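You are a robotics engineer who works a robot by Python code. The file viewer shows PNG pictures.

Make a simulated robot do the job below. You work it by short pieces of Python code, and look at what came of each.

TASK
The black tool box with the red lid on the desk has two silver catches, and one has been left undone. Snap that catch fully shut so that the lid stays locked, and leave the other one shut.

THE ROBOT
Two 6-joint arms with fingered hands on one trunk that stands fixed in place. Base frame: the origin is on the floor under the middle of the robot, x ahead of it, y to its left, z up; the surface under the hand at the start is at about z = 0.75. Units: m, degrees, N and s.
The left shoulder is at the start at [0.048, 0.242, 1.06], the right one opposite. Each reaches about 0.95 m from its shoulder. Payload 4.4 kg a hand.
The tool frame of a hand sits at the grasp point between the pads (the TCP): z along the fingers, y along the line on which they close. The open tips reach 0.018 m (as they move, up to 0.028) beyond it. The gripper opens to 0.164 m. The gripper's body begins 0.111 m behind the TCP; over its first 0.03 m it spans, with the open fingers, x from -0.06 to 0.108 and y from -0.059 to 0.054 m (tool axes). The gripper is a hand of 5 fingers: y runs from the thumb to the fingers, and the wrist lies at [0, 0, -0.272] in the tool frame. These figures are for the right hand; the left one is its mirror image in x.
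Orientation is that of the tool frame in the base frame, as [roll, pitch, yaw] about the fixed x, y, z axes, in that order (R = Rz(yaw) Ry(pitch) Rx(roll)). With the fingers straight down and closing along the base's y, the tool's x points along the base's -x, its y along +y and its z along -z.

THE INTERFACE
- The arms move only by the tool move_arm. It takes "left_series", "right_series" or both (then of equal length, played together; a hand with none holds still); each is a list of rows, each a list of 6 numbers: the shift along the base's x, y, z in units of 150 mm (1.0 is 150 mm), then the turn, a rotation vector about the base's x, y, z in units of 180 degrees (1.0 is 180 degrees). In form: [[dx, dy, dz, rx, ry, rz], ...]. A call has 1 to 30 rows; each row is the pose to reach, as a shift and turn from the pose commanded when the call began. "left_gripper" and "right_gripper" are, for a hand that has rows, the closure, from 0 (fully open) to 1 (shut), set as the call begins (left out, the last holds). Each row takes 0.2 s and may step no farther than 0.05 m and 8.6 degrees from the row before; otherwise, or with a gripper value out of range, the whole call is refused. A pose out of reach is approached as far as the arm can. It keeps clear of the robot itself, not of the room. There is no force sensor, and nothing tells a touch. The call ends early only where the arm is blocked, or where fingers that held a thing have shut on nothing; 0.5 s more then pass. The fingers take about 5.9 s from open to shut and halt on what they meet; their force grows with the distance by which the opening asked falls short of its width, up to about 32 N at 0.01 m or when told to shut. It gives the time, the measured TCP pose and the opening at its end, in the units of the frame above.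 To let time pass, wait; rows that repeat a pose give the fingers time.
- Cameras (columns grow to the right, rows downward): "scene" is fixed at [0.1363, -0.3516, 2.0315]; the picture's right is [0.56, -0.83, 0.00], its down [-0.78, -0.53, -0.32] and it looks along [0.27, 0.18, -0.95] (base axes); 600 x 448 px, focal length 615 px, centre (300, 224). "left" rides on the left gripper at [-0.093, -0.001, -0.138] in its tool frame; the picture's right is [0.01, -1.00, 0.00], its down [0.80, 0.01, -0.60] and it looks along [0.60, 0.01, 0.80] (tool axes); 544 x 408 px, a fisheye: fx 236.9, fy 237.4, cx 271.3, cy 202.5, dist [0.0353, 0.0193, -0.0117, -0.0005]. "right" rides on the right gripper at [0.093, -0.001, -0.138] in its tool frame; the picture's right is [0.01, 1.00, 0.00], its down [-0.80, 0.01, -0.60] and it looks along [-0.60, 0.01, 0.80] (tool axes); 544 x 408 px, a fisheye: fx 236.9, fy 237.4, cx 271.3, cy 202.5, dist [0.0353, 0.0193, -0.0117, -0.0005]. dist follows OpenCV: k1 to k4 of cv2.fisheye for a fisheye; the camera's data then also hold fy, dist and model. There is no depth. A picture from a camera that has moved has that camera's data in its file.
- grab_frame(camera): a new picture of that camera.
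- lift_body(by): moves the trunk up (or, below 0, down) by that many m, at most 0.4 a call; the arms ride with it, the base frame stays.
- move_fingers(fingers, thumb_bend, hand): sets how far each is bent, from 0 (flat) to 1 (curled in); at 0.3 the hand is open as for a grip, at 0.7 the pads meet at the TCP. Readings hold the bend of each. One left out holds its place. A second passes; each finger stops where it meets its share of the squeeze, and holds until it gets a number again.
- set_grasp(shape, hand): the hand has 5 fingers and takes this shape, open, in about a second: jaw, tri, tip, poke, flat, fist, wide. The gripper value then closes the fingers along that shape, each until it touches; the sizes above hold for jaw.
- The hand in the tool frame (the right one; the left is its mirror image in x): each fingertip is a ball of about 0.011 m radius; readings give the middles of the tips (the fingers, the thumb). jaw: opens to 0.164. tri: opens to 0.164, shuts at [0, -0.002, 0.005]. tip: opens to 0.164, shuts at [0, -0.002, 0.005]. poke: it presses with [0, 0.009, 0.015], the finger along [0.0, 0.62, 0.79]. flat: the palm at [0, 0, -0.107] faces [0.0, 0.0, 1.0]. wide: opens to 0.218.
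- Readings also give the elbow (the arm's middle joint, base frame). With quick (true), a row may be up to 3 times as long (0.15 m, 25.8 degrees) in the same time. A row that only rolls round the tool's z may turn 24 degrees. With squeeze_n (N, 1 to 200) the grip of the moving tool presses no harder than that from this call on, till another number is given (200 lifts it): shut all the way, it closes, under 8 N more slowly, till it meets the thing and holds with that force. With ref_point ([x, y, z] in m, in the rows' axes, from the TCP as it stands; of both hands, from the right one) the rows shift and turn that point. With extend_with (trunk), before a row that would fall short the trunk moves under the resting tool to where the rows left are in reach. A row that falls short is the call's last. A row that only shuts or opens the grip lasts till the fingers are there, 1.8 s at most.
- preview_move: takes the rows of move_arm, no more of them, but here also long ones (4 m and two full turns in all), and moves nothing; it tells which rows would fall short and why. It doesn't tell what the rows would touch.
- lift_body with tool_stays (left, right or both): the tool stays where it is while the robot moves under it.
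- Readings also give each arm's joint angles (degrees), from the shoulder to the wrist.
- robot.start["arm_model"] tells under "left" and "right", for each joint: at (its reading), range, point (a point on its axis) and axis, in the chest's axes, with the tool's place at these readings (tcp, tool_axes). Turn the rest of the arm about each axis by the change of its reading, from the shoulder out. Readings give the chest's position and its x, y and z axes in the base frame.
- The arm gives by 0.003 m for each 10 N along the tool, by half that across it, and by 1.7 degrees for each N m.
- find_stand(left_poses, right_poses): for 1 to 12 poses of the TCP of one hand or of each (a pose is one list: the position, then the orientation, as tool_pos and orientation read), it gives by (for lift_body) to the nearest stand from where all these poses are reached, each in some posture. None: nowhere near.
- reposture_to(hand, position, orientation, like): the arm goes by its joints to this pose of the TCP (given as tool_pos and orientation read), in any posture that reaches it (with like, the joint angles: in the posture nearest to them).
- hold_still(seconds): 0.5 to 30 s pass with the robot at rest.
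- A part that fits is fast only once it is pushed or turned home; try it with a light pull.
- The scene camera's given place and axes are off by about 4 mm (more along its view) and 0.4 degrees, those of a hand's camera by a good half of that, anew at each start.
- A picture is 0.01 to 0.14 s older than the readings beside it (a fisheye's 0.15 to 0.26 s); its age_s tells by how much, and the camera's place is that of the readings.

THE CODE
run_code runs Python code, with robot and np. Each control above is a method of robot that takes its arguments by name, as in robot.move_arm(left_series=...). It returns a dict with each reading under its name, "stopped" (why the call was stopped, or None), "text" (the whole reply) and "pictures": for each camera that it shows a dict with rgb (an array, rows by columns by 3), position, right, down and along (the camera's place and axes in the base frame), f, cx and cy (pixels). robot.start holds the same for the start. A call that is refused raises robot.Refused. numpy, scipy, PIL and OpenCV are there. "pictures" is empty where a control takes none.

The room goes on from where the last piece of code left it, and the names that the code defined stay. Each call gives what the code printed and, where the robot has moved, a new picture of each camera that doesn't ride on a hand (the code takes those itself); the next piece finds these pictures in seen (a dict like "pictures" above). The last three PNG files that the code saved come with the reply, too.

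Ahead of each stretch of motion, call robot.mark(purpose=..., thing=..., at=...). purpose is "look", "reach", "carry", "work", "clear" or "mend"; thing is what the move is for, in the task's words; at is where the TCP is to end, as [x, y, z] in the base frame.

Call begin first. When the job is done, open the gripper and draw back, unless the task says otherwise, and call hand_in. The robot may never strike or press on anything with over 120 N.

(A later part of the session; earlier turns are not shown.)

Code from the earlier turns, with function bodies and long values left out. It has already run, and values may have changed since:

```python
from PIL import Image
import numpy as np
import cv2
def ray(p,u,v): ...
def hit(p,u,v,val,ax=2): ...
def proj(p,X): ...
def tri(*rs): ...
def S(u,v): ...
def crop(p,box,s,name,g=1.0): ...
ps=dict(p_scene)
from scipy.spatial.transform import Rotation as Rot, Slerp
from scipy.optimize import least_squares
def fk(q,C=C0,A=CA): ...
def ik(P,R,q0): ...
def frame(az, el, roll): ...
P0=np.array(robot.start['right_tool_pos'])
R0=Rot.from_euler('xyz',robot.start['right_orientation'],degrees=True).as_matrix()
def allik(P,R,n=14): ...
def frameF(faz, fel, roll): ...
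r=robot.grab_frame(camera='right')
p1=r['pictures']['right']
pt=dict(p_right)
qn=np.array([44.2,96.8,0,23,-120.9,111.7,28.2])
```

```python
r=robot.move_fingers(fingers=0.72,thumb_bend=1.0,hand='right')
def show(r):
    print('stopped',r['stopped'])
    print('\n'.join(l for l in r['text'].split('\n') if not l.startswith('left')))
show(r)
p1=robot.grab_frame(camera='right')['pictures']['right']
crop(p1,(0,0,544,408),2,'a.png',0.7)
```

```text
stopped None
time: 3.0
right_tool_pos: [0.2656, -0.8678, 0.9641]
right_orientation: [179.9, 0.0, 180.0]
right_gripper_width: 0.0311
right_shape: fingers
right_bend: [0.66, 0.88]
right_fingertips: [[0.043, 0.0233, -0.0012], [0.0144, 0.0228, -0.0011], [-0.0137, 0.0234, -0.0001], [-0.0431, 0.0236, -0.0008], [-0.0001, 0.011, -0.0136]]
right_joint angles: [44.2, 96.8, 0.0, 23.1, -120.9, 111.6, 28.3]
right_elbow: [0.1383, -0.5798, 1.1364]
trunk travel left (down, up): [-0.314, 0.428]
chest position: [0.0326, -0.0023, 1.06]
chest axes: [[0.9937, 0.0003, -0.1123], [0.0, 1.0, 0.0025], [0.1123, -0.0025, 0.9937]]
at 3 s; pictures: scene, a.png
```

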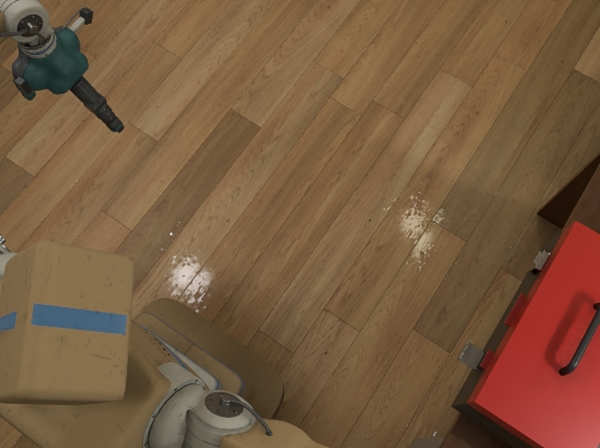

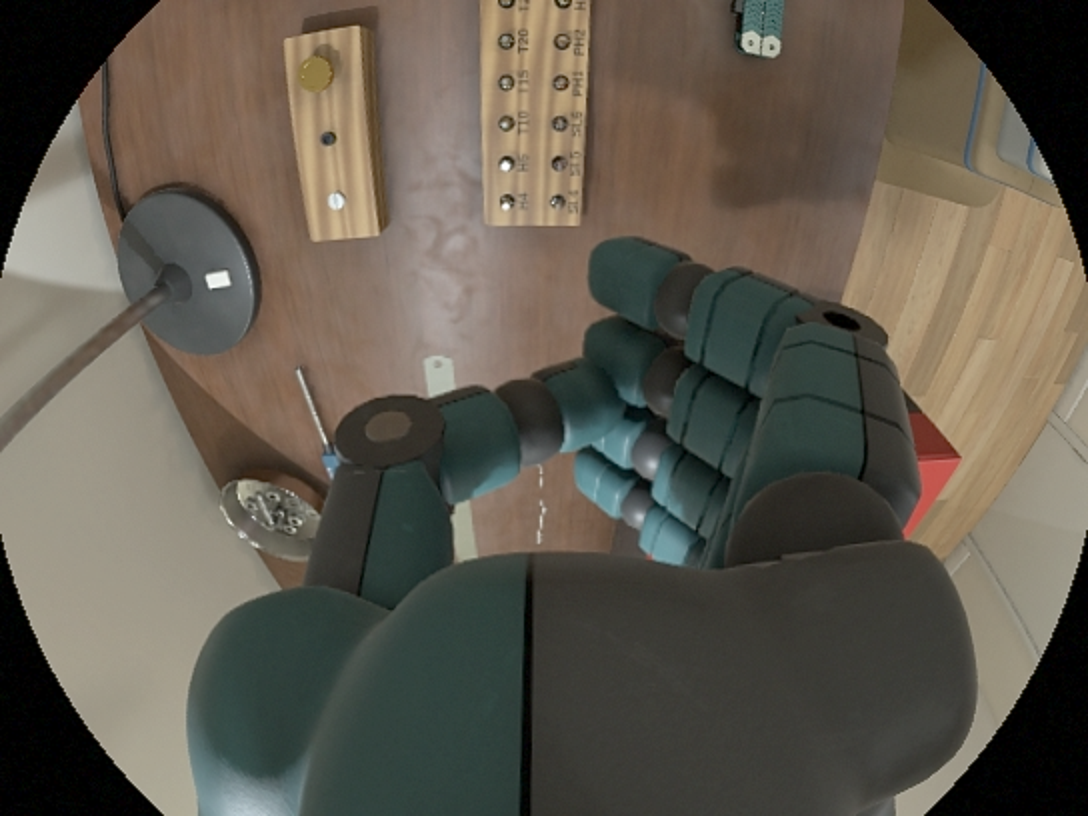

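```python
A=lambda u,v:(445+(u+.5)/14-.5,325+(v+.5)/14-.5)
B=lambda u,v:(510+(u+.5)/14-.5,230+(v+.5)/14-.5)
for z in [.88,.89,.90]:
    print(z,'shut top',[hit(ps,*B(*c),z)[:2] for c in [(483,272),(572,327),(428,565),(348,525),(412,290),(322,455)]])
    print('   keeper',[hit(ps,*A(*c),z)[:2] for c in [(620,345),(700,395),(485,575),(555,620)]])
print('shut plate bottom',hit(ps,*B(245,597),-0.553,1),'top',hit(ps,*B(348,525),-0.553,1))
for z in [.83,.84,.85,.86]:
    print(z,'open',[hit(ps,*A(*c),z)[:2] for c in [(335,228),(190,470),(555,385),(420,610),(480,640)]])
p1=robot.grab_frame(camera='right')['pictures']['right']
crop(p1,(0,0,544,408),2,'a.png',0.7)
print('thumb knuckle',hit(pt,194,213,0.014,0),'finger knuckle',hit(pt,421,160,0.055,0))
def ori(tzx,tzy,yaw):
    tz=np.array([tzx,tzy,-np.sqrt(1-tzx**2-tzy**2)])
    ax=np.cross([0,0,-1.],tz);Rt=Rot.from_rotvec(ax/np.linalg.norm(ax)*np.arcsin(np.linalg.norm(ax)))
    return (Rt*Rot.from_euler('z',yaw,degrees=True)).as_matrix()@np.diag([-1.,1,-1])
tipI=np.array([.043,.0233,-.001])
def handpts():
    P=[];
    for x in [.043,.014,-.014,-.043]:
        a,b,c=np.array([x,.05,-.107]),np.array([x,.064,-.057]),np.array([x,.023,-.001])
        for s in np.linspace(0,1,6): P+= [(a+(b-a)*s,.013,'prox'),(b+(c-b)*s,.011,'d%.3f'%x)]
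    a,b,c=np.array([0,-.035,-.107]),np.array([0,-.04,-.042]),np.array([0,.011,-.0136])
    for s in np.linspace(0,1,6): P+= [(a+(b-a)*s,.016,'thumb'),(b+(c-b)*s,.014,'thumb')]
    for x in np.linspace(-.064,.064,5):
        for y in np.linspace(-.059,.059,5): P.append((np.array([x,y,-.107]),0,'body'))
    for y in [-.03,.03]:P.append((np.array([.108,y,-.111]),0,'cam'))
    return P
HP=handpts()
def boxd(X,lo=np.array([.35,-.774,.75]),hi=np.array([.752,-.573,.923])): return np.linalg.norm(np.maximum(np.maximum(lo-X,X-hi),0))
for tzx,tzy in [(.2,-.3),(.3,-.3),(.2,-.4),(.3,-.4),(.4,-.4),(.3,-.5),(.4,-.5),(.45,-.55)]:
  for yaw in [30,50,70]:
    R=ori(tzx,tzy,yaw);o=[];cl={}
    for T in [[.43,-.50,.825],[.43,-.53,.825],[.43,-.542,.885]]:
        P=np.array(T)-R@tipI;q,e=ik(P,R,[5,75,0,125,-120,95,60]);o.append((q[[1,3,4,5]].round().tolist(),round(float(e),3)))
        for p,rr,n in HP:
            if n in('thumb','body','cam','prox'):cl[n]=min(cl.get(n,9),round(float(boxd(P+R@p)-rr),3))
    print((tzx,tzy,yaw),'f',(R@[0,-.59,.81]).round(2),'tx',R[:,0].round(2),cl, o if yaw==30 else '')
```

```text
0.88 shut top [array([ 0.6852, -0.5547]), array([ 0.685 , -0.5686]), array([ 0.6431, -0.5675]), array([ 0.6421, -0.5558]), array([ 0.6773, -0.5477]), array([ 0.649 , -0.5483])]
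   keeper [array([ 0.4543, -0.5579]), array([ 0.4545, -0.5697]), array([ 0.4181, -0.5575]), array([ 0.4182, -0.5678])]
0.89 shut top [array([ 0.6805, -0.5529]), array([ 0.6802, -0.5667]), array([ 0.6387, -0.5657]), array([ 0.6377, -0.554 ]), array([ 0.6726, -0.546 ]), array([ 0.6446, -0.5465])]
   keeper [array([ 0.4516, -0.5561]), array([ 0.4517, -0.5678]), array([ 0.4157, -0.5557]), array([ 0.4157, -0.566 ])]
0.9 shut top [array([ 0.6757, -0.5512]), array([ 0.6755, -0.5648]), array([ 0.6343, -0.5638]), array([ 0.6333, -0.5523]), array([ 0.6679, -0.5443]), array([ 0.6401, -0.5448])]
   keeper [array([ 0.4488, -0.5543]), array([ 0.4489, -0.5659]), array([ 0.4132, -0.5539]), array([ 0.4133, -0.5641])]
shut plate bottom [ 0.6355 -0.553   0.8553] top [ 0.6351 -0.553   0.8959]
0.83 open [array([ 0.4602, -0.5265]), array([ 0.4201, -0.5261]), array([ 0.4583, -0.562 ]), array([ 0.4213, -0.5613]), array([ 0.4223, -0.57  ])]
0.84 open [array([ 0.4575, -0.5251]), array([ 0.4178, -0.5247]), array([ 0.4556, -0.5603]), array([ 0.4189, -0.5596]), array([ 0.4199, -0.5682])]
0.85 open [array([ 0.4548, -0.5236]), array([ 0.4154, -0.5232]), array([ 0.4529, -0.5585]), array([ 0.4165, -0.5578]), array([ 0.4176, -0.5664])]
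0.86 open [array([ 0.4521, -0.5222]), array([ 0.413 , -0.5217]), array([ 0.4503, -0.5568]), array([ 0.4142, -0.5561]), array([ 0.4152, -0.5646])]
thumb knuckle [ 0.014  -0.0417 -0.0421] finger knuckle [ 0.055   0.0644 -0.0554]
(0.2, -0.3, 30) f [ 0.44 -0.72 -0.54] tx [-0.86 -0.5  -0.02] {'prox': 0.068, 'thumb': 0.01, 'body': 0.029, 'cam': 0.022} [([71.0, 117.0, -122.0, 112.0], 0.0), ([77.0, 114.0, -118.0, 105.0], 0.0), ([85.0, 111.0, -109.0, 105.0], 0.0)]
(0.2, -0.3, 50) f [ 0.59 -0.59 -0.55] tx [-0.65 -0.75  0.1 ] {'prox': 0.059, 'thumb': 0.026, 'body': 0.033, 'cam': 0.03} 
(0.2, -0.3, 70) f [ 0.7  -0.42 -0.58] tx [-0.36 -0.91  0.21] {'prox': 0.047, 'thumb': 0.048, 'body': 0.043, 'cam': 0.025} 
(0.3, -0.3, 30) f [ 0.5  -0.72 -0.49] tx [-0.85 -0.52 -0.11] {'prox': 0.067, 'thumb': 0.011, 'body': 0.028, 'cam': 0.016} [([80.0, 122.0, -118.0, 99.0], 0.0), ([89.0, 119.0, -113.0, 89.0], 0.0), ([111.0, 115.0, -96.0, 75.0], 0.001)]
(0.3, -0.3, 50) f [ 0.66 -0.58 -0.48] tx [-0.65 -0.76  0.04] {'prox': 0.058, 'thumb': 0.03, 'body': 0.035, 'cam': 0.027} 
(0.3, -0.3, 70) f [ 0.76 -0.41 -0.51] tx [-0.37 -0.91  0.18] {'prox': 0.046, 'thumb': 0.051, 'body': 0.046, 'cam': 0.021} 
(0.2, -0.4, 30) f [ 0.43 -0.78 -0.46] tx [-0.87 -0.49  0.03] {'prox': 0.072, 'thumb': 0.016, 'body': 0.036, 'cam': 0.029} [([69.0, 121.0, -129.0, 115.0], 0.012), ([70.0, 117.0, -129.0, 114.0], 0.0), ([79.0, 115.0, -119.0, 114.0], 0.0)]
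(0.2, -0.4, 50) f [ 0.59 -0.65 -0.48] tx [-0.66 -0.73  0.18] {'prox': 0.063, 'thumb': 0.031, 'body': 0.042, 'cam': 0.035} 
(0.2, -0.4, 70) f [ 0.7  -0.49 -0.53] tx [-0.37 -0.87  0.31] {'prox': 0.052, 'thumb': 0.052, 'body': 0.054, 'cam': 0.037} 
(0.3, -0.4, 30) f [ 0.49 -0.77 -0.41] tx [-0.86 -0.51 -0.06] {'prox': 0.071, 'thumb': 0.017, 'body': 0.036, 'cam': 0.024} [([70.0, 125.0, -130.0, 112.0], 0.0), ([79.0, 122.0, -125.0, 102.0], 0.0), ([92.0, 120.0, -112.0, 97.0], 0.0)]
(0.3, -0.4, 50) f [ 0.65 -0.64 -0.41] tx [-0.66 -0.74  0.11] {'prox': 0.062, 'thumb': 0.035, 'body': 0.044, 'cam': 0.032} 
(0.3, -0.4, 70) f [ 0.76 -0.47 -0.45] tx [-0.39 -0.88  0.27] {'prox': 0.051, 'thumb': 0.054, 'body': 0.057, 'cam': 0.034} 
(0.4, -0.4, 30) f [ 0.55 -0.76 -0.35] tx [-0.83 -0.53 -0.15] {'prox': 0.071, 'thumb': 0.019, 'body': 0.034, 'cam': 0.018} [([80.0, 130.0, -128.0, 99.0], 0.0), ([94.0, 127.0, -122.0, 84.0], 0.0), ([110.0, 123.0, -108.0, 75.0], 0.01)]
(0.4, -0.4, 50) f [ 0.7  -0.63 -0.34] tx [-0.65 -0.76  0.05] {'prox': 0.062, 'thumb': 0.039, 'body': 0.046, 'cam': 0.028} 
(0.4, -0.4, 70) f [ 0.81 -0.46 -0.37] tx [-0.39 -0.89  0.24] {'prox': 0.05, 'thumb': 0.057, 'body': 0.059, 'cam': 0.031} 
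(0.3, -0.5, 30) f [ 0.48 -0.82 -0.31] tx [-0.86 -0.5  -0.01] {'prox': 0.075, 'thumb': 0.024, 'body': 0.045, 'cam': 0.035} [([67.0, 128.0, -139.0, 115.0], 0.013), ([69.0, 125.0, -139.0, 113.0], 0.0), ([81.0, 123.0, -126.0, 110.0], 0.0)]
(0.3, -0.5, 50) f [ 0.64 -0.69 -0.33] tx [-0.67 -0.71  0.19] {'prox': 0.066, 'thumb': 0.04, 'body': 0.055, 'cam': 0.042} 
(0.3, -0.5, 70) f [ 0.75 -0.53 -0.39] tx [-0.4  -0.84  0.37] {'prox': 0.055, 'thumb': 0.057, 'body': 0.069, 'cam': 0.047} 
(0.4, -0.5, 30) f [ 0.53 -0.81 -0.25] tx [-0.84 -0.53 -0.1 ] {'prox': 0.074, 'thumb': 0.027, 'body': 0.044, 'cam': 0.03} [([66.0, 132.0, -144.0, 113.0], 0.0), ([78.0, 130.0, -137.0, 102.0], 0.0), ([99.0, 128.0, -120.0, 90.0], 0.0)]
(0.4, -0.5, 50) f [ 0.69 -0.68 -0.25] tx [-0.67 -0.73  0.13] {'prox': 0.065, 'thumb': 0.044, 'body': 0.057, 'cam': 0.038} 
(0.4, -0.5, 70) f [ 0.81 -0.52 -0.3 ] tx [-0.42 -0.85  0.33] {'prox': 0.054, 'thumb': 0.057, 'body': 0.071, 'cam': 0.045} 
(0.45, -0.55, 30) f [ 0.55 -0.82 -0.16] tx [-0.84 -0.54 -0.11] {'prox': 0.075, 'thumb': 0.032, 'body': 0.049, 'cam': 0.036} [([62.0, 136.0, -154.0, 115.0], 0.0), ([74.0, 133.0, -146.0, 104.0], 0.0), ([99.0, 132.0, -127.0, 91.0], 0.0)]
(0.45, -0.55, 50) f [ 0.71 -0.69 -0.16] tx [-0.68 -0.72  0.13] {'prox': 0.066, 'thumb': 0.047, 'body': 0.064, 'cam': 0.043} 
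(0.45, -0.55, 70) f [ 0.82 -0.53 -0.21] tx [-0.44 -0.82  0.36] {'prox': 0.055, 'thumb': 0.058, 'body': 0.078, 'cam': 0.051}
at 3 s; pictures: a.png
```

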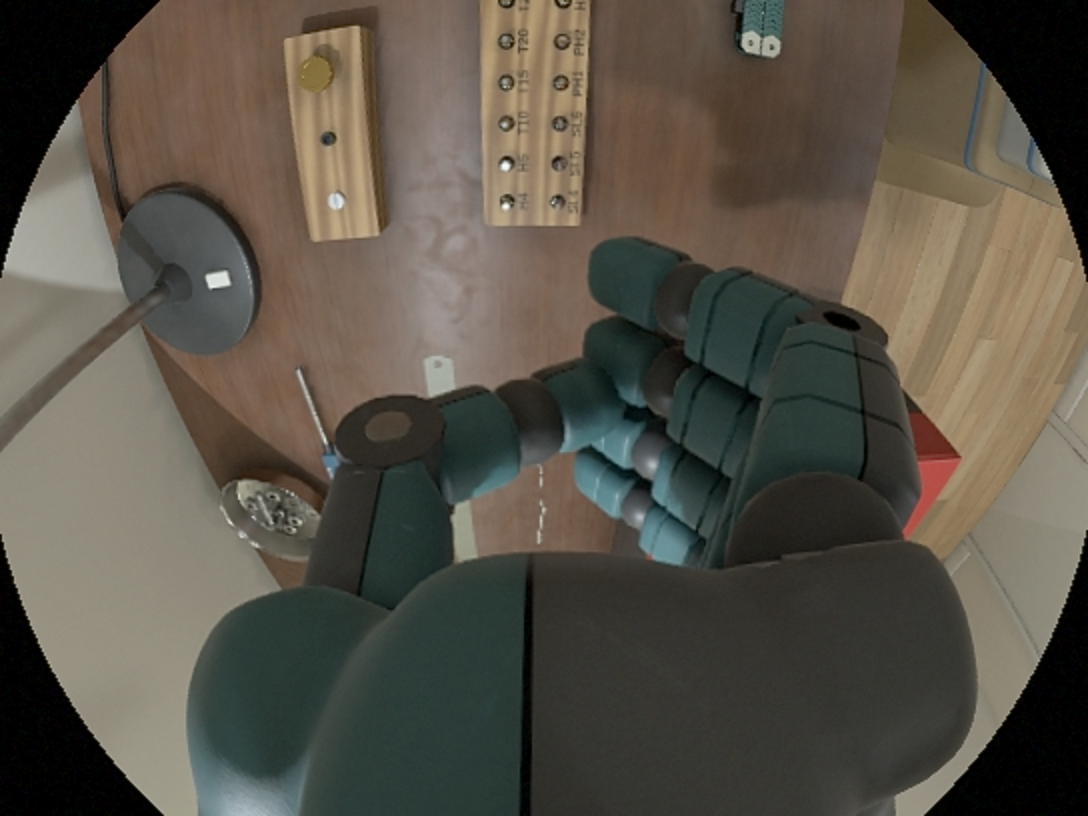

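```python
from scipy.interpolate import CubicSpline, PchipInterpolator
print('handle feet',hit(p_scene,*S(812,962),.922),hit(p_scene,*S(982,632),.922),'top',hit(p_scene,*S(920,810),-.673,1))
def clear(P,R):
    d1=min(boxd(P+R@p)-rr for p,rr,n in HP)
    d2=min(boxd(P+R@p,np.array([.465,-.685,.92]),np.array([.635,-.66,.975]))-rr for p,rr,n in HP)
    d3=min(boxd(P+R@p,np.array([.415,-.573,.83]),np.array([.457,-.52,.885]))-rr for p,rr,n in HP)
    d4=min(boxd(P+R@p,np.array([.51,-.573,.87]),np.array([.59,-.553,.895]))-rr for p,rr,n in HP)
    return np.array([d1,d2,d3,d4]).round(3)
def mkrows(path,Pc,Rc):
    return [list(map(float,np.r_[(P-Pc)/.15,Rot.from_matrix(R@Rc.T).as_rotvec()/np.pi])) for P,R in path]
Pc=np.array([.2655,-.8678,.9641]);Rc=np.diag([-1.,1,-1])
# keys: TCP xyz, tzx, tzy, yaw
K=np.array([[*Pc,1e-4,-1e-4,0],[.355,-.78,.985,0,-.03,8],[.425,-.63,.975,.06,-.10,25],[.455,-.50,.935,.2,-.22,45],[.455,-.455,.875,.31,-.33,55]])
tk=[0,.27,.53,.78,1]
sp=PchipInterpolator(tk,K)
N=20;u=np.linspace(0,1,N+1)[1:];u=0.5*u+0.5*(3*u**2-2*u**3)
path=[(sp(s)[:3],ori(*sp(s)[3:])) for s in u]
q=qn
for P,R in path:
    q,e=ik(P,R,np.r_[q[0],min(q[1],90),q[2:]]);print(P,q.round(),round(e,4),clear(P,R))
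rows=mkrows(path,Pc,Rc)
print(robot.preview_move(right_series=rows)['text'])
```

```text
handle feet [ 0.4798 -0.6761  0.922 ] [ 0.6208 -0.6749  0.922 ] top [ 0.5354 -0.673   0.9598]
[ 0.2758 -0.8617  0.9679] [  51.   95.    0.   22. -128.  112.   28.] 0.0 [0.074 0.178 0.268 0.309]
[ 0.2883 -0.8528  0.9721] [  47.   95.    0.   26. -123.  113.   31.] 0.0 [0.066 0.165 0.259 0.298]
[ 0.3025 -0.8409  0.9765] [  43.   96.    0.   32. -117.  114.   35.] 0.0 [0.058 0.149 0.247 0.283]
[ 0.3181 -0.8255  0.9805] [  38.   96.    0.   38. -111.  114.   39.] 0.0 [0.053 0.131 0.233 0.266]
[ 0.3345 -0.8068  0.9835] [  34.   98.    0.   44. -105.  114.   44.] 0.0 [0.05  0.112 0.217 0.246]
[ 0.3514 -0.785   0.9849] [ 30.  99.   0.  50. -99. 113.  48.] 0.0 [0.051 0.088 0.197 0.224]
[ 0.3689 -0.7583  0.9846] [ 26. 101.   0.  58. -93. 110.  52.] 0.0 [0.051 0.061 0.173 0.195]
[ 0.3872 -0.724   0.983 ] [ 19. 105.   0.  66. -84. 105.  57.] 0.0 [0.049 0.032 0.143 0.16 ]
[ 0.4047 -0.6855  0.9803] [ 11. 111.   0.  74. -75.  97.  59.] 0.0013 [0.045 0.018 0.111 0.124]
[ 0.4194 -0.6471  0.9768] [ 13. 111.   0.  82. -75.  96.  62.] 0.0027 [0.041 0.038 0.087 0.096]
[ 0.4304 -0.6117  0.9724] [ 14. 111.   0.  89. -76.  94.  65.] 0.0029 [0.036 0.036 0.075 0.081]
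[ 0.4406 -0.5751  0.9645] [ 15. 111.   0.  97. -78.  92.  68.] 0.0018 [0.027 0.053 0.065 0.073]
[ 0.4489 -0.5409  0.9541] [ 20. 105.   0. 105. -84.  94.  71.] 0.0 [0.025 0.084 0.054 0.078]
[ 0.4539 -0.5134  0.9427] [ 25.  99.   0. 111. -90.  99.  73.] 0.0 [0.038 0.112 0.042 0.086]
[ 0.455  -0.4951  0.9315] [ 26.  95.   0. 116. -94. 101.  75.] 0.0 [0.052 0.132 0.032 0.087]
[ 0.455  -0.4811  0.9195] [ 26.  92.   0. 120. -99. 102.  76.] 0.0 [0.063 0.144 0.025 0.088]
[ 0.455  -0.4701  0.9071] [  26.   88.    0.  124. -103.  105.   76.] 0.0 [0.072 0.152 0.024 0.088]
[ 0.455  -0.4622  0.8951] [  26.   84.    0.  127. -108.  107.   76.] 0.0 [0.079 0.158 0.026 0.089]
[ 0.455  -0.4574  0.8842] [  25.   81.    0.  129. -112.  109.   75.] 0.0 [0.083 0.163 0.03  0.09 ]
[ 0.455 -0.455  0.875] [  24.   78.    0.  130. -116.  111.   75.] 0.0 [0.084 0.166 0.031 0.09 ]
right hand would fall short: row 9, 10, 11, 12, 13, 14, 15, 16, 17, 18, 19, 20 (row 9: the arm can't take that pose from this posture; short by 0.031 m and 3.0 degrees; another posture of the arm reaches the last pose; with extend_with the robot looks for a place from which the rows are in reach)
right fingertips at the last pose, as now bent (base frame): [[0.411, -0.475, 0.872], [0.428, -0.451, 0.869], [0.444, -0.429, 0.867], [0.461, -0.406, 0.864], [0.44, -0.441, 0.884]]
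at 3 s; pictures: scene
```

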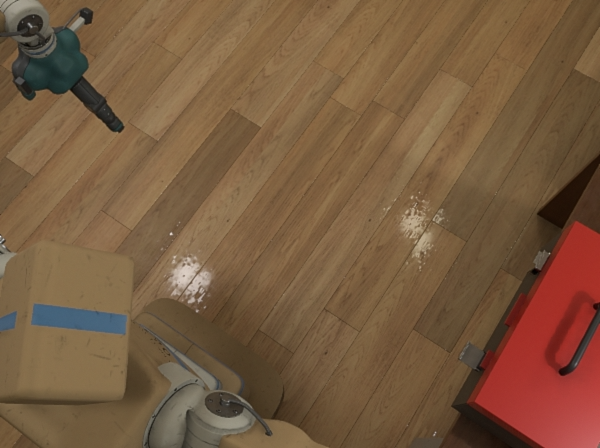

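```python
HPp=np.array([p for p,_,_ in HP]);HPr=np.array([r_ for _,r_,_ in HP])
BX=[([.35,-.774,.75],[.752,-.573,.923]),([.468,-.687,.92],[.635,-.663,.97]),([.415,-.573,.83],[.457,-.52,.885]),([.51,-.573,.87],[.59,-.553,.895])]
def clear(P,R):
    X=P+HPp@R.T
    return np.array([(np.linalg.norm(np.maximum(np.maximum(np.array(lo)-X,X-np.array(hi)),0),axis=1)-HPr).min() for lo,hi in BX])
off=Pc-fk(qn)[0];print('model offset',off)
def bez(Q,s):
    from math import comb
    n=len(Q)-1;return sum(comb(n,i)*s**i*(1-s)**(n-i)*Q[i] for i in range(n+1))
R1=ori(.34,-.33,55);P1=np.array([.43,-.478,.865])-R1@tipI
q1,e=ik(P1,R1,[20,75,0,130,-116,108,75]);print(P1,q1,e)
def cost(x):
    Q=[qn]+[np.insert(x[6*i:6*i+6],2,0) for i in range(3)]+[q1];res=[];prev=None
    for s in np.linspace(0,1,19):
        q=bez(Q,s);P,R,_=fk(q);P=P+off*(1-s)
        res+=list(np.maximum(np.array([.04,.04,.03,.03])-clear(P,R),0)*30)
        res+=[max(q[1]-97,0)*.1,max(q[5]-112,0)*.1]
        if prev is not None: res+=list((P-prev[0])*3)+list(Rot.from_matrix(R@prev[1].T).as_rotvec()*.6)+list((q-prev[2])*.003)
        prev=(P,R,q)
    return np.array(res)
x0=np.concatenate([np.array(v,float) for v in [[45,97,55,-110,105,45],[45,97,85,-95,105,60],[35,92,115,-95,105,75]]])
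s=least_squares(cost,x0,max_nfev=40);Q=[qn]+[np.insert(s.x[6*i:6*i+6],2,0) for i in range(3)]+[q1]
N=22;u=np.linspace(0,1,N+1)[1:];u=0.4*u+0.6*(3*u**2-2*u**3)
path=[]
for s_ in u:
    q=bez(Q,s_);P,R,_=fk(q);P=P+off*(1-s_);R=Rot.from_matrix(R).as_matrix();path.append((P,R));print(P,R[:,2].round(2),q.round(),clear(P,R).round(3))
rows=mkrows(path,Pc,Rc)
print(robot.preview_move(right_series=rows)['text'])
```

```text
model offset [ 0.0051 -0.0033 -0.0048]
[ 0.4727 -0.4551  0.8718] [  25.6338   73.5264    0.      128.8852 -120.9245  112.4003   71.7572] 9.753778268558198e-14
[ 0.279  -0.8632  0.9661] [ 0.02 -0.   -1.  ] [  44.   97.    0.   25. -119.  112.   29.] [0.073 0.18  0.268 0.309]
[ 0.2956 -0.8566  0.9695] [ 0.03 -0.01 -1.  ] [  43.   96.    0.   28. -117.  112.   31.] [0.066 0.166 0.259 0.297]
[ 0.3141 -0.8476  0.9745] [ 0.05 -0.01 -1.  ] [  42.   96.    0.   31. -114.  112.   33.] [0.061 0.15  0.25  0.283]
[ 0.3337 -0.8359  0.9812] [ 0.07 -0.02 -1.  ] [  41.   96.    0.   35. -111.  112.   35.] [0.059 0.134 0.24  0.269]
[ 0.3536 -0.821   0.9892] [ 0.09 -0.02 -1.  ] [  40.   96.    0.   40. -108.  112.   38.] [0.06  0.116 0.229 0.253]
[ 0.3735 -0.8026  0.998 ] [ 0.1  -0.03 -0.99] [  39.   97.    0.   45. -105.  112.   41.] [0.063 0.095 0.218 0.235]
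[ 0.3926 -0.7803  1.0064] [ 0.11 -0.05 -0.99] [  39.   97.    0.   51. -102.  112.   44.] [0.068 0.072 0.204 0.213]
[ 0.4105 -0.7542  1.0134] [ 0.12 -0.06 -0.99] [  38.   97.    0.   57. -100.  112.   48.] [0.074 0.05  0.186 0.19 ]
[ 0.4266 -0.7246  1.0178] [ 0.12 -0.08 -0.99] [ 37.  97.   0.  64. -98. 112.  51.] [0.078 0.04  0.167 0.167]
[ 0.4404 -0.6923  1.0188] [ 0.13 -0.1  -0.99] [ 37.  97.   0.  71. -96. 112.  56.] [0.079 0.04  0.147 0.143]
[ 0.4515 -0.6583  1.0157] [ 0.13 -0.13 -0.98] [ 37.  96.   0.  78. -95. 112.  60.] [0.076 0.045 0.129 0.121]
[ 0.4596 -0.624   1.0088] [ 0.13 -0.15 -0.98] [ 36.  95.   0.  86. -95. 112.  64.] [0.069 0.058 0.112 0.104]
[ 0.4651 -0.5908  0.9983] [ 0.14 -0.18 -0.97] [ 36.  94.   0.  93. -96. 112.  68.] [0.059 0.074 0.098 0.091]
[ 0.4684 -0.5599  0.9851] [ 0.16 -0.21 -0.96] [ 36.  92.   0. 100. -97. 112.  71.] [0.046 0.088 0.084 0.084]
[ 0.4703 -0.5323  0.9702] [ 0.19 -0.24 -0.95] [ 35.  90.   0. 107. -99. 112.  74.] [0.041 0.107 0.068 0.083]
[ 0.4714 -0.5086  0.9544] [ 0.21 -0.26 -0.94] [  34.   87.    0.  113. -101.  112.   76.] [0.047 0.126 0.052 0.086]
[ 0.4721 -0.4893  0.9385] [ 0.25 -0.28 -0.93] [  33.   85.    0.  117. -104.  112.   77.] [0.059 0.145 0.038 0.088]
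[ 0.4726 -0.4745  0.9229] [ 0.28 -0.29 -0.92] [  32.   82.    0.  121. -108.  112.   77.] [0.071 0.159 0.031 0.09 ]
[ 0.4731 -0.4642  0.908 ] [ 0.3 -0.3 -0.9] [  30.   80.    0.  124. -111.  112.   76.] [0.079 0.164 0.029 0.09 ]
[ 0.4733 -0.4581  0.8942] [ 0.32 -0.31 -0.89] [  29.   77.    0.  127. -115.  112.   75.] [0.083 0.164 0.03  0.088]
[ 0.4732 -0.4554  0.8819] [ 0.33 -0.32 -0.89] [  27.   75.    0.  128. -118.  112.   73.] [0.084 0.163 0.031 0.086]
[ 0.4727 -0.4551  0.8718] [ 0.34 -0.33 -0.88] [  26.   74.    0.  129. -121.  112.   72.] [0.084 0.162 0.031 0.084]
every row is in reach
right fingertips at the last pose, as now bent (base frame): [[0.429, -0.475, 0.867], [0.446, -0.452, 0.865], [0.462, -0.429, 0.863], [0.479, -0.406, 0.861], [0.458, -0.442, 0.881]]
at 3 s; pictures: scene
```

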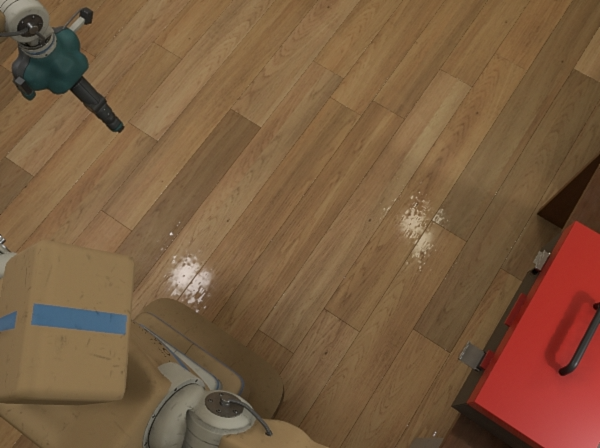

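```python
ext=[];q=q1
for T,o in [([.436,-.495,.82],(.38,-.34,55)),([.436,-.53,.818],(.35,-.37,55)),([.436,-.524,.845],(.33,-.38,55)),([.436,-.548,.878],(.31,-.40,55))]:
    R=ori(*o);P=np.array(T)-R@tipI;q,e=ik(P,R,q);print(q.round(),e,clear(P,R));ext.append((P,R))
t=robot.preview_move(right_series=mkrows(path+ext,Pc,Rc))['text'];print(t)
if t.startswith('every row'):
    robot.mark(purpose="reach",thing="the undone silver catch",at=[float(v) for v in path[-1][0]])
    r=robot.move_arm(right_series=rows);show(r)
    Pc,Rc=path[-1]
    p2=robot.grab_frame(camera='right')['pictures']['right']
    crop(p2,(0,0,544,408),2,'a.png',0.7)
```

```text
[  17.   73.    0.  129. -128.  104.   70.] 1.9627661790548574e-09 [0.0435 0.1471 0.0157 0.0626]
[  14.   78.    0.  125. -127.   99.   68.] 7.53044218660517e-14 [ 0.0238  0.1184 -0.005   0.0297]
[  19.   78.    0.  125. -124.  104.   68.] 2.8402981947459432e-11 [ 0.0379  0.1242 -0.011   0.0363]
[  20.   86.    0.  122. -118.  101.   67.] 3.0411933122059405e-09 [ 0.0139  0.1119 -0.011   0.032 ]
every row is in reach
right fingertips at the last pose, as now bent (base frame): [[0.435, -0.545, 0.88], [0.452, -0.522, 0.876], [0.469, -0.5, 0.872], [0.486, -0.477, 0.867], [0.465, -0.511, 0.89]]
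stopped None
time: 8.6
right_tool_pos: [0.4702, -0.4534, 0.8736]
right_orientation: [-152.1, -4.4, -126.1]
right_gripper_width: 0.0349
right_shape: fingers
right_bend: [0.65, 0.92]
right_fingertips: [[0.0432, 0.0197, 0.0086], [0.0141, 0.0195, 0.0073], [-0.0144, 0.0192, 0.008], [-0.0426, 0.0203, 0.0073], [-0.0001, 0.0129, -0.016]]
right_joint angles: [25.0, 76.5, 0.0, 130.3, -118.3, 110.6, 74.0]
right_elbow: [0.1546, -0.5776, 0.9961]
right joints allow a turn about the tool's z of: [100.0, -240.0]
trunk travel left (down, up): [-0.314, 0.428]
chest position: [0.034, -0.0013, 1.0602]
chest axes: [[0.9936, 0.0001, -0.1128], [0.0, 1.0, 0.0006], [0.1128, -0.0006, 0.9936]]
at 9 s; pictures: scene, a.png
```

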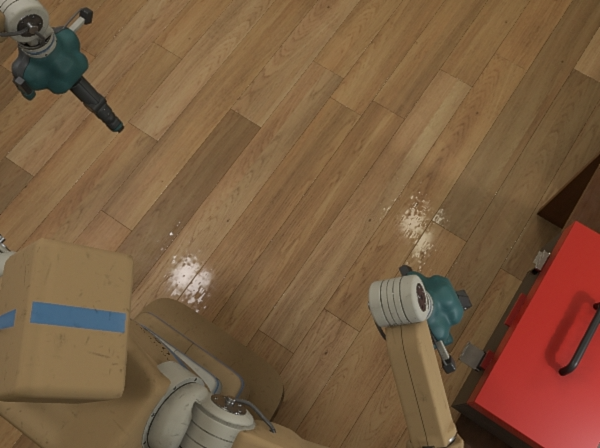

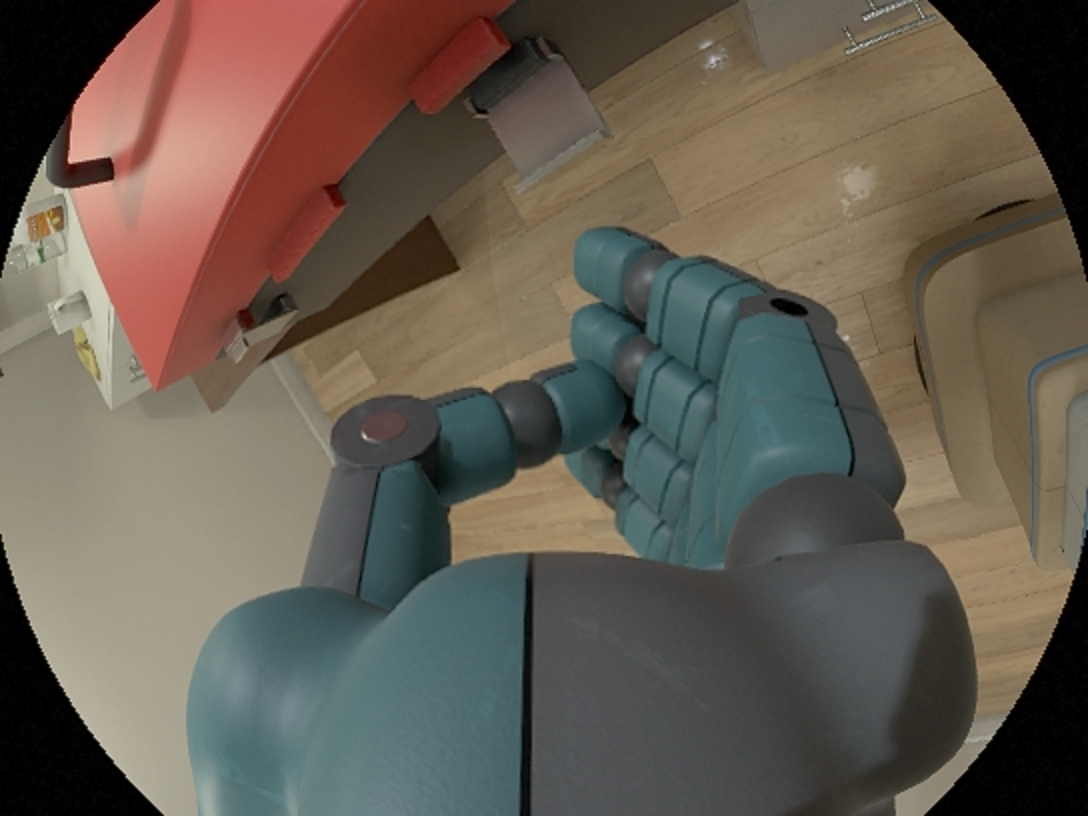

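```python
def avg(c,n=4):
    L=[robot.grab_frame(camera=c)['pictures'][c] for i in range(n)]
    p=dict(L[-1]);p['rgb']=np.mean([l['rgb'].astype(float) for l in L],0);return p
p2=avg('right');print(p2['position'])
crop(p2,(195,0,325,110),9,'a.png',0.7)
crop(p2,(95,125,165,195),14,'b.png',0.7)
```

```text
[ 0.37   -0.4843  1.0043]
at 9 s; pictures: a.png, b.png
```

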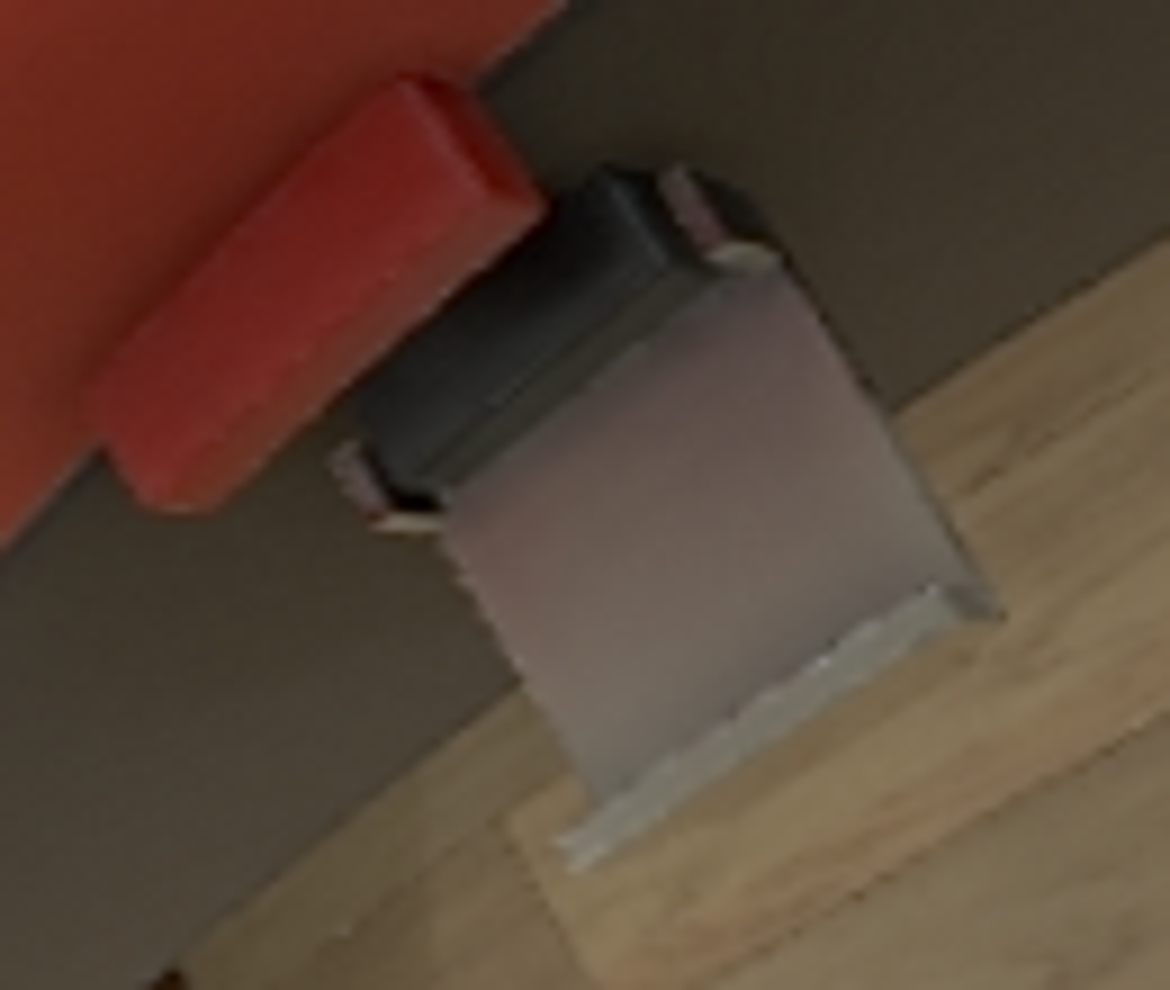

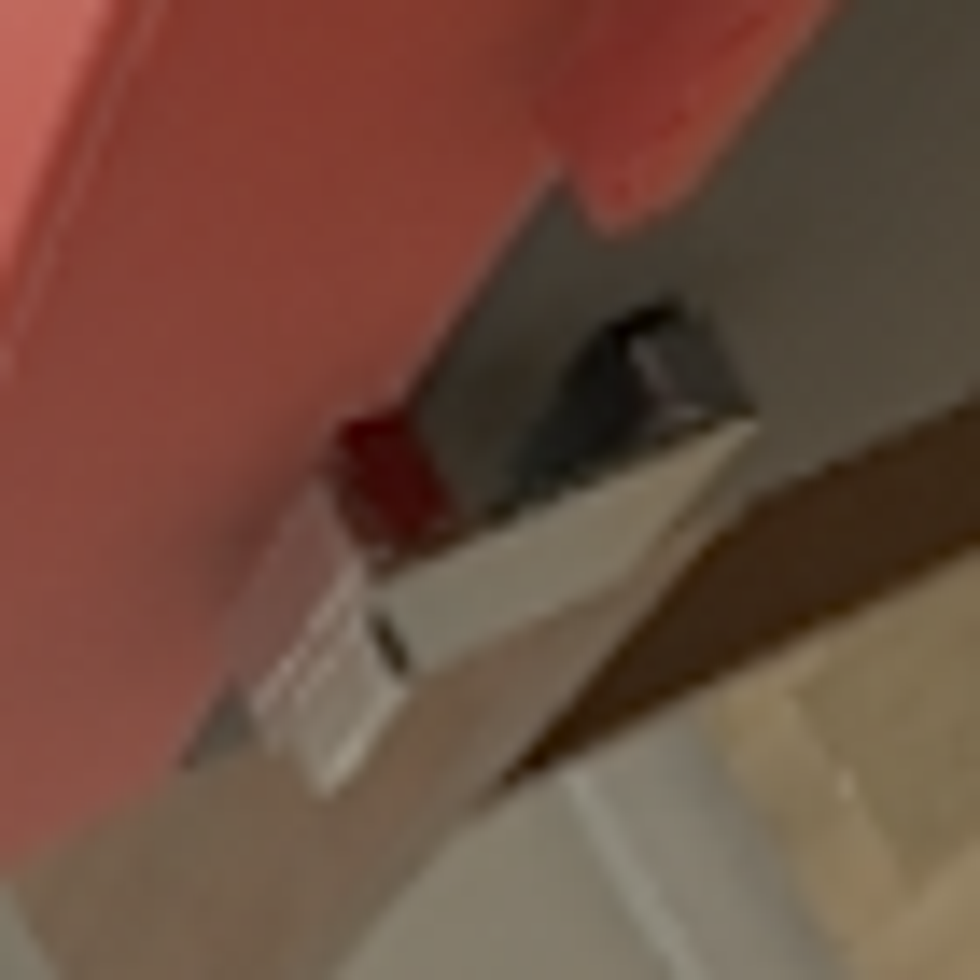

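```python
H=lambda u,v:(195+(u+.5)/9-.5,(v+.5)/9-.5)
G=lambda u,v:(95+(u+.5)/14-.5,125+(v+.5)/14-.5)
print('far lid corner',tri(ray(p2,157/2,390/2),ray(ps,*S(880,205))))
print('lid edge',[hit(p2,u/2,v/2,.9225) for u,v in [(365,0),(270,130),(200,270),(157,390)]])
print('seam',[hit(p2,*H(u,v),-.573,1) for u,v in [(565,3),(480,80),(100,445),(3,548)]])
print('bottom edge',[hit(p2,*H(u,v),.75) for u,v in [(1165,243),(900,413),(520,682),(190,970)]])
print('keeper at face',hit(p2,*H(402,72),-.573,1),hit(p2,*H(80,405),-.573,1))
for z in [.875,.88]:print('keeper front',hit(p2,*H(495,195),z),hit(p2,*H(150,510),z))
print('keeper tri',tri(ray(p2,*H(150,510)),ray(ps,*A(620,345))))
print('block at face',hit(p2,*H(605,165),-.573,1))
print('shut hook tri',tri(ray(p2,*G(320,475)),ray(ps,*B(428,565))),tri(ray(p2,*G(368,585)),ray(ps,*B(348,525))))
print('shut lip tri',tri(ray(p2,*G(400,680)),ray(ps,*B(322,455))),tri(ray(p2,*G(322,795)),ray(ps,*B(412,290))))
print('shut bottom',hit(p2,*G(757,420),.64,0),'top',hit(p2,*G(368,585),.64,0))
for z in [.835,.84,.845,.85,.855]:
    print(z,'root',hit(p2,*H(780,265),z),hit(p2,*H(440,530),z),'tip base',hit(p2,*H(1003,615),z),'hook',hit(p2,*H(935,588),z+.012),hit(p2,*H(555,845),z+.012))
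print('hook tri',tri(ray(p2,*H(565,860)),ray(ps,*A(335,232))))
```

```text
far lid corner (array([ 0.7506, -0.5694,  0.9209]), [np.float64(0.002396240769901476), np.float64(0.002396240769901364)])
lid edge [array([ 0.4242, -0.5616,  0.9225]), array([ 0.4746, -0.5636,  0.9225]), array([ 0.5623, -0.5642,  0.9225]), array([ 0.7429, -0.5653,  0.9225])]
seam [array([ 0.4174, -0.573 ,  0.8564]), array([ 0.4265, -0.573 ,  0.856 ]), array([ 0.473 , -0.573 ,  0.8563]), array([ 0.4876, -0.573 ,  0.8565])]
bottom edge [array([ 0.4062, -0.5641,  0.75  ]), array([ 0.444 , -0.5644,  0.75  ]), array([ 0.5075, -0.5651,  0.75  ]), array([ 0.5814, -0.5626,  0.75  ])]
keeper at face [ 0.4279 -0.573   0.8645] [ 0.4679 -0.573   0.8632]
keeper front [ 0.4228 -0.5542  0.875 ] [ 0.4591 -0.5547  0.875 ]
keeper front [ 0.4208 -0.5515  0.88  ] [ 0.4556 -0.5519  0.88  ]
keeper tri (array([ 0.4577, -0.5569,  0.8744]), [np.float64(0.002662633886943558), np.float64(0.002662633886943508)])
block at face [ 0.4306 -0.573   0.8314]
shut hook tri (array([ 0.6429, -0.5644,  0.8818]), [np.float64(0.0027982050251329185), np.float64(0.0027982050251328565)]) (array([ 0.6408, -0.5528,  0.8838]), [np.float64(0.002355075141680989), np.float64(0.0023550751416806727)])
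shut lip tri (array([ 0.6483, -0.5456,  0.8823]), [np.float64(0.0022470945507087814), np.float64(0.002247094550708808)]) (array([ 0.6762, -0.545 ,  0.8829]), [np.float64(0.0022091649837613476), np.float64(0.002209164983761565)])
shut bottom [ 0.64   -0.5492  0.8423] top [ 0.64   -0.5502  0.8842]
0.835 root [ 0.4213 -0.554   0.835 ] [ 0.4607 -0.5543  0.835 ] tip base [ 0.4205 -0.519   0.835 ] hook [ 0.4204 -0.521   0.847 ] [ 0.4599 -0.5211  0.847 ]
0.84 root [ 0.4198 -0.5519  0.84  ] [ 0.458  -0.5522  0.84  ] tip base [ 0.419  -0.5179  0.84  ] hook [ 0.4188 -0.5199  0.852 ] [ 0.457  -0.5199  0.852 ]
0.845 root [ 0.4182 -0.5499  0.845 ] [ 0.4553 -0.5501  0.845 ] tip base [ 0.4175 -0.5169  0.845 ] hook [ 0.4172 -0.5187  0.857 ] [ 0.4542 -0.5188  0.857 ]
0.85 root [ 0.4167 -0.5478  0.85  ] [ 0.4526 -0.5481  0.85  ] tip base [ 0.416  -0.5159  0.85  ] hook [ 0.4156 -0.5175  0.862 ] [ 0.4513 -0.5176  0.862 ]
0.855 root [ 0.4152 -0.5458  0.855 ] [ 0.45  -0.546  0.855] tip base [ 0.4145 -0.5149  0.855 ] hook [ 0.414  -0.5164  0.867 ] [ 0.4484 -0.5164  0.867 ]
hook tri (array([ 0.4528, -0.5199,  0.8582]), [np.float64(0.002890570900711507), np.float64(0.002890570900711596)])
at 9 s; pictures: none, as the robot has not moved
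```

```python
for yf in [-.563,-.5645]:
    print(yf,'lid edge',[hit(p2,u/2,v/2,yf,1) for u,v in [(365,0),(270,130),(200,270),(157,390)]])
    print(' seam',hit(p2,*H(480,80),yf,1),'keeper at face',hit(p2,*H(402,72),yf,1),hit(p2,*H(80,405),yf,1),'block',hit(p2,*H(605,165),yf,1))
print('shut side view',[hit(p2,*G(*c),.6405,0) for c in [(320,475),(368,585),(757,420),(680,305)]], 'keeper',[hit(p2,*G(*c),.6425,0) for c in [(330,435),(405,405),(455,525)]],'lip',hit(p2,*G(410,675),.647,0))
Rm=Rot.from_euler('xyz',r['right_orientation'],degrees=True).as_matrix();Pm=np.array(r['right_tool_pos'])
print('meas-cmd',Pm-Pc,np.degrees(Rot.from_matrix(Rm@Rc.T).as_rotvec()))
tipI=np.array(r['right_fingertips'][0]);print('tip',Pm+Rm@tipI,proj(p2,Pm+Rm@tipI),proj(p2,Pc+Rc@tipI))
print('cam in tool (cmd)',Rc.T@(p2['position']-Pc),'(meas)',Rm.T@(p2['position']-Pm),'start',R0.T@(p_right['position']-P0))
im=np.array(Image.fromarray((255*(p2['rgb']/255)**.7).astype(np.uint8)).resize((544*6,408*6),Image.BICUBIC))
for t_ in r['right_fingertips']:
    X=Pm+Rm@np.array(t_);c=(proj(p2,X)+.5)*6;rad=.011/np.linalg.norm(X-p2['position'])*237*6
    cv2.circle(im,tuple(int(v) for v in c),int(rad),(255,255,0),1)
Image.fromarray(im[500:1500,1500:2600]).save('a.png')
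```

```text
-0.563 lid edge [array([ 0.4252, -0.563 ,  0.921 ]), array([ 0.4739, -0.563 ,  0.9231]), array([ 0.5594, -0.563 ,  0.9237]), array([ 0.7324, -0.563 ,  0.9248])]
 seam [ 0.4201 -0.563   0.8728] keeper at face [ 0.4214 -0.563   0.8802] [ 0.4569 -0.563   0.8791] block [ 0.4237 -0.563   0.8509]
-0.5645 lid edge [array([ 0.4262, -0.5645,  0.9194]), array([ 0.4758, -0.5645,  0.9216]), array([ 0.563 , -0.5645,  0.9222]), array([ 0.7394, -0.5645,  0.9233])]
 seam [ 0.4211 -0.5645  0.8703] keeper at face [ 0.4224 -0.5645  0.8779] [ 0.4585 -0.5645  0.8768] block [ 0.4248 -0.5645  0.848 ]
shut side view [array([ 0.6405, -0.5609,  0.883 ]), array([ 0.6405, -0.5503,  0.884 ]), array([ 0.6405, -0.5493,  0.842 ]), array([ 0.6405, -0.5623,  0.8432])] keeper [array([ 0.6425, -0.5644,  0.8795]), array([ 0.6425, -0.5642,  0.8717]), array([ 0.6425, -0.5524,  0.873 ])] lip [ 0.647  -0.5431  0.8817]
meas-cmd [-0.0025  0.0017  0.0018] [-0.0202  0.1103 -0.0295]
tip [ 0.4332 -0.4814  0.8601] [304.4808 127.7702] [301.116  126.4688]
cam in tool (cmd) [ 0.0938 -0.0009 -0.142 ] (meas) [ 0.0938 -0.0025 -0.1388] start [ 0.0929 -0.0007 -0.1397]
at 9 s; pictures: a.png
```

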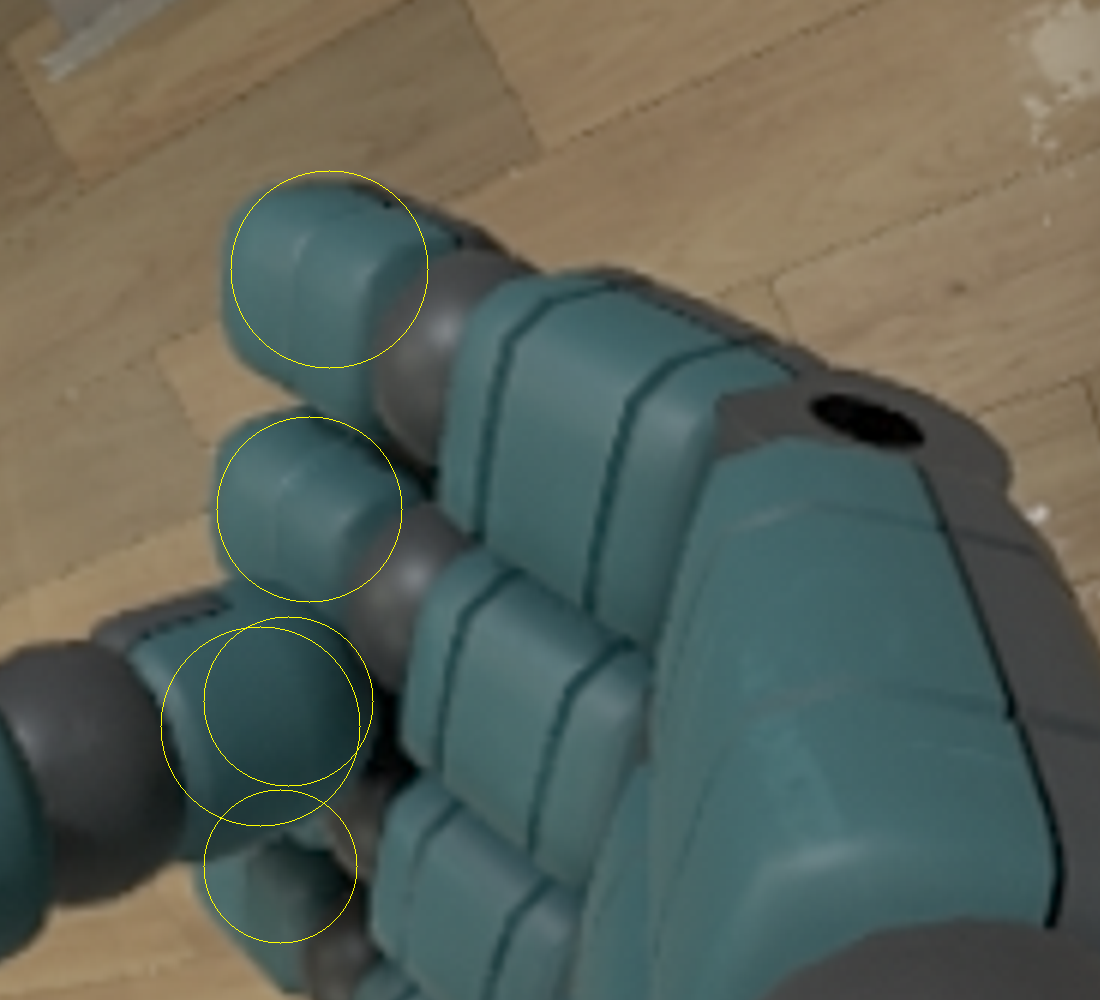

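```python
BX[0]=([.35,-.774,.75],[.752,-.563,.923])
BX[2]=([.419,-.564,.829],[.46,-.517,.85]);BX[3]=([.515,-.564,.87],[.585,-.55,.882])
def handpts():
    P=[]
    for x in [.043,.014,-.014,-.043]:
        a,b,c=np.array([x,.05,-.107]),np.array([x,.056,-.054]),np.array([x,.0197,.008])
        for s in np.linspace(0,1,12): P+= [(a+(b-a)*s,.014,'prox'),(b+(c-b)*s,.012,'d%.3f'%x)]
    a,b,c=np.array([0,-.035,-.107]),np.array([0,-.043,-.042]),np.array([0,.013,-.016])
    for s in np.linspace(0,1,8): P+= [(a+(b-a)*s,.017,'thumb'),(b+(c-b)*s,.014,'thumb')]
    for x in np.linspace(-.064,.064,5):
        for y in np.linspace(-.059,.059,5): P.append((np.array([x,y,-.107]),0,'body'))
    for y in [-.025,.025]:P.append((np.array([.108,y,-.111]),0,'cam'))
    return P
HP=handpts();HPp=np.array([p for p,_,_ in HP]);HPr=np.array([r_ for _,r_,_ in HP])
tipI=np.array([.043,.0197,.008])
T0=Pc+Rc@tipI;print(T0)
K=np.array([[*T0,.34,-.33,55],[.438,-.488,.828,.38,-.37,55],[.442,-.505,.809,.385,-.41,55],[.443,-.530,.806,.37,-.44,55]])
sp=PchipInterpolator([0,.38,.7,1],K)
N=9;u=np.linspace(0,1,N+1)[1:];u=0.5*u+0.5*(3*u**2-2*u**3)
def pose(k):
    R=ori(*k[3:]);return np.array(k[:3])-R@tipI,R
path=[pose(sp(s)) for s in u]
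def arc(th,a,b):
    t=np.radians(th);return [-.558+a*np.sin(t)+b*np.cos(t),.845+a*np.cos(t)-b*np.sin(t)]
ext=[pose([.442,*arc(th,.026,b),tx_,-.44,55]) for th,b,tx_ in [(80,.025,.365),(50,.022,.355),(25,.021,.34),(0,.018,.33)]]
q=np.array(r['right_joint angles'])
for P,R in path+ext:
    q,e=ik(P,R,q);print(P+R@tipI,q.round(),round(e,4),clear(P,R).round(3))
print(robot.preview_move(right_series=mkrows(path+ext,Pc,Rc))['text'])
```

```text
[ 0.4357 -0.4827  0.8588]
[ 0.436  -0.483   0.8522] [  24.   73.    0.  130. -123.  112.   72.] 0.0 [0.068 0.167 0.022 0.083]
[ 0.4365 -0.4841  0.8435] [  23.   72.    0.  131. -126.  111.   72.] 0.0 [0.067 0.167 0.021 0.08 ]
[ 0.4373 -0.4862  0.834 ] [  21.   70.    0.  131. -129.  111.   71.] 0.0 [0.062 0.167 0.019 0.077]
[ 0.4385 -0.4895  0.8244] [  20.   68.    0.  131. -133.  112.   69.] 0.0 [0.055 0.166 0.016 0.072]
[ 0.4406 -0.4965  0.8145] [  19.   66.    0.  131. -137.  111.   67.] 0.0 [0.046 0.162 0.013 0.065]
[ 0.442  -0.5052  0.8089] [  17.   66.    0.  130. -139.  110.   66.] 0.0 [0.039 0.155 0.011 0.058]
[ 0.4426 -0.5143  0.8071] [  17.   66.    0.  129. -140.  109.   65.] 0.0 [0.032 0.148 0.007 0.05 ]
[ 0.4429 -0.5231  0.8062] [  16.   67.    0.  129. -139.  108.   65.] 0.0 [0.025 0.141 0.003 0.042]
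[ 0.443 -0.53   0.806] [  15.   68.    0.  128. -139.  107.   65.] 0.0 [ 0.021  0.135 -0.001  0.035]
[ 0.442  -0.5281  0.8249] [  17.   71.    0.  128. -135.  108.   66.] 0.0 [ 0.023  0.137 -0.012  0.038]
[ 0.442  -0.5239  0.8449] [  21.   72.    0.  128. -132.  111.   66.] 0.0 [ 0.027  0.141 -0.012  0.049]
[ 0.442  -0.528   0.8597] [  23.   74.    0.  127. -129.  112.   66.] 0.0 [ 0.023  0.138 -0.002  0.053]
[ 0.442 -0.54   0.871] [  22.   79.    0.  125. -125.  109.   67.] 0.0 [0.011 0.123 0.004 0.05 ]
every row is in reach
right fingertips at the last pose, as now bent (base frame): [[0.44, -0.537, 0.873], [0.458, -0.514, 0.868], [0.475, -0.492, 0.863], [0.492, -0.47, 0.858], [0.463, -0.496, 0.889]]
at 9 s; pictures: scene
```

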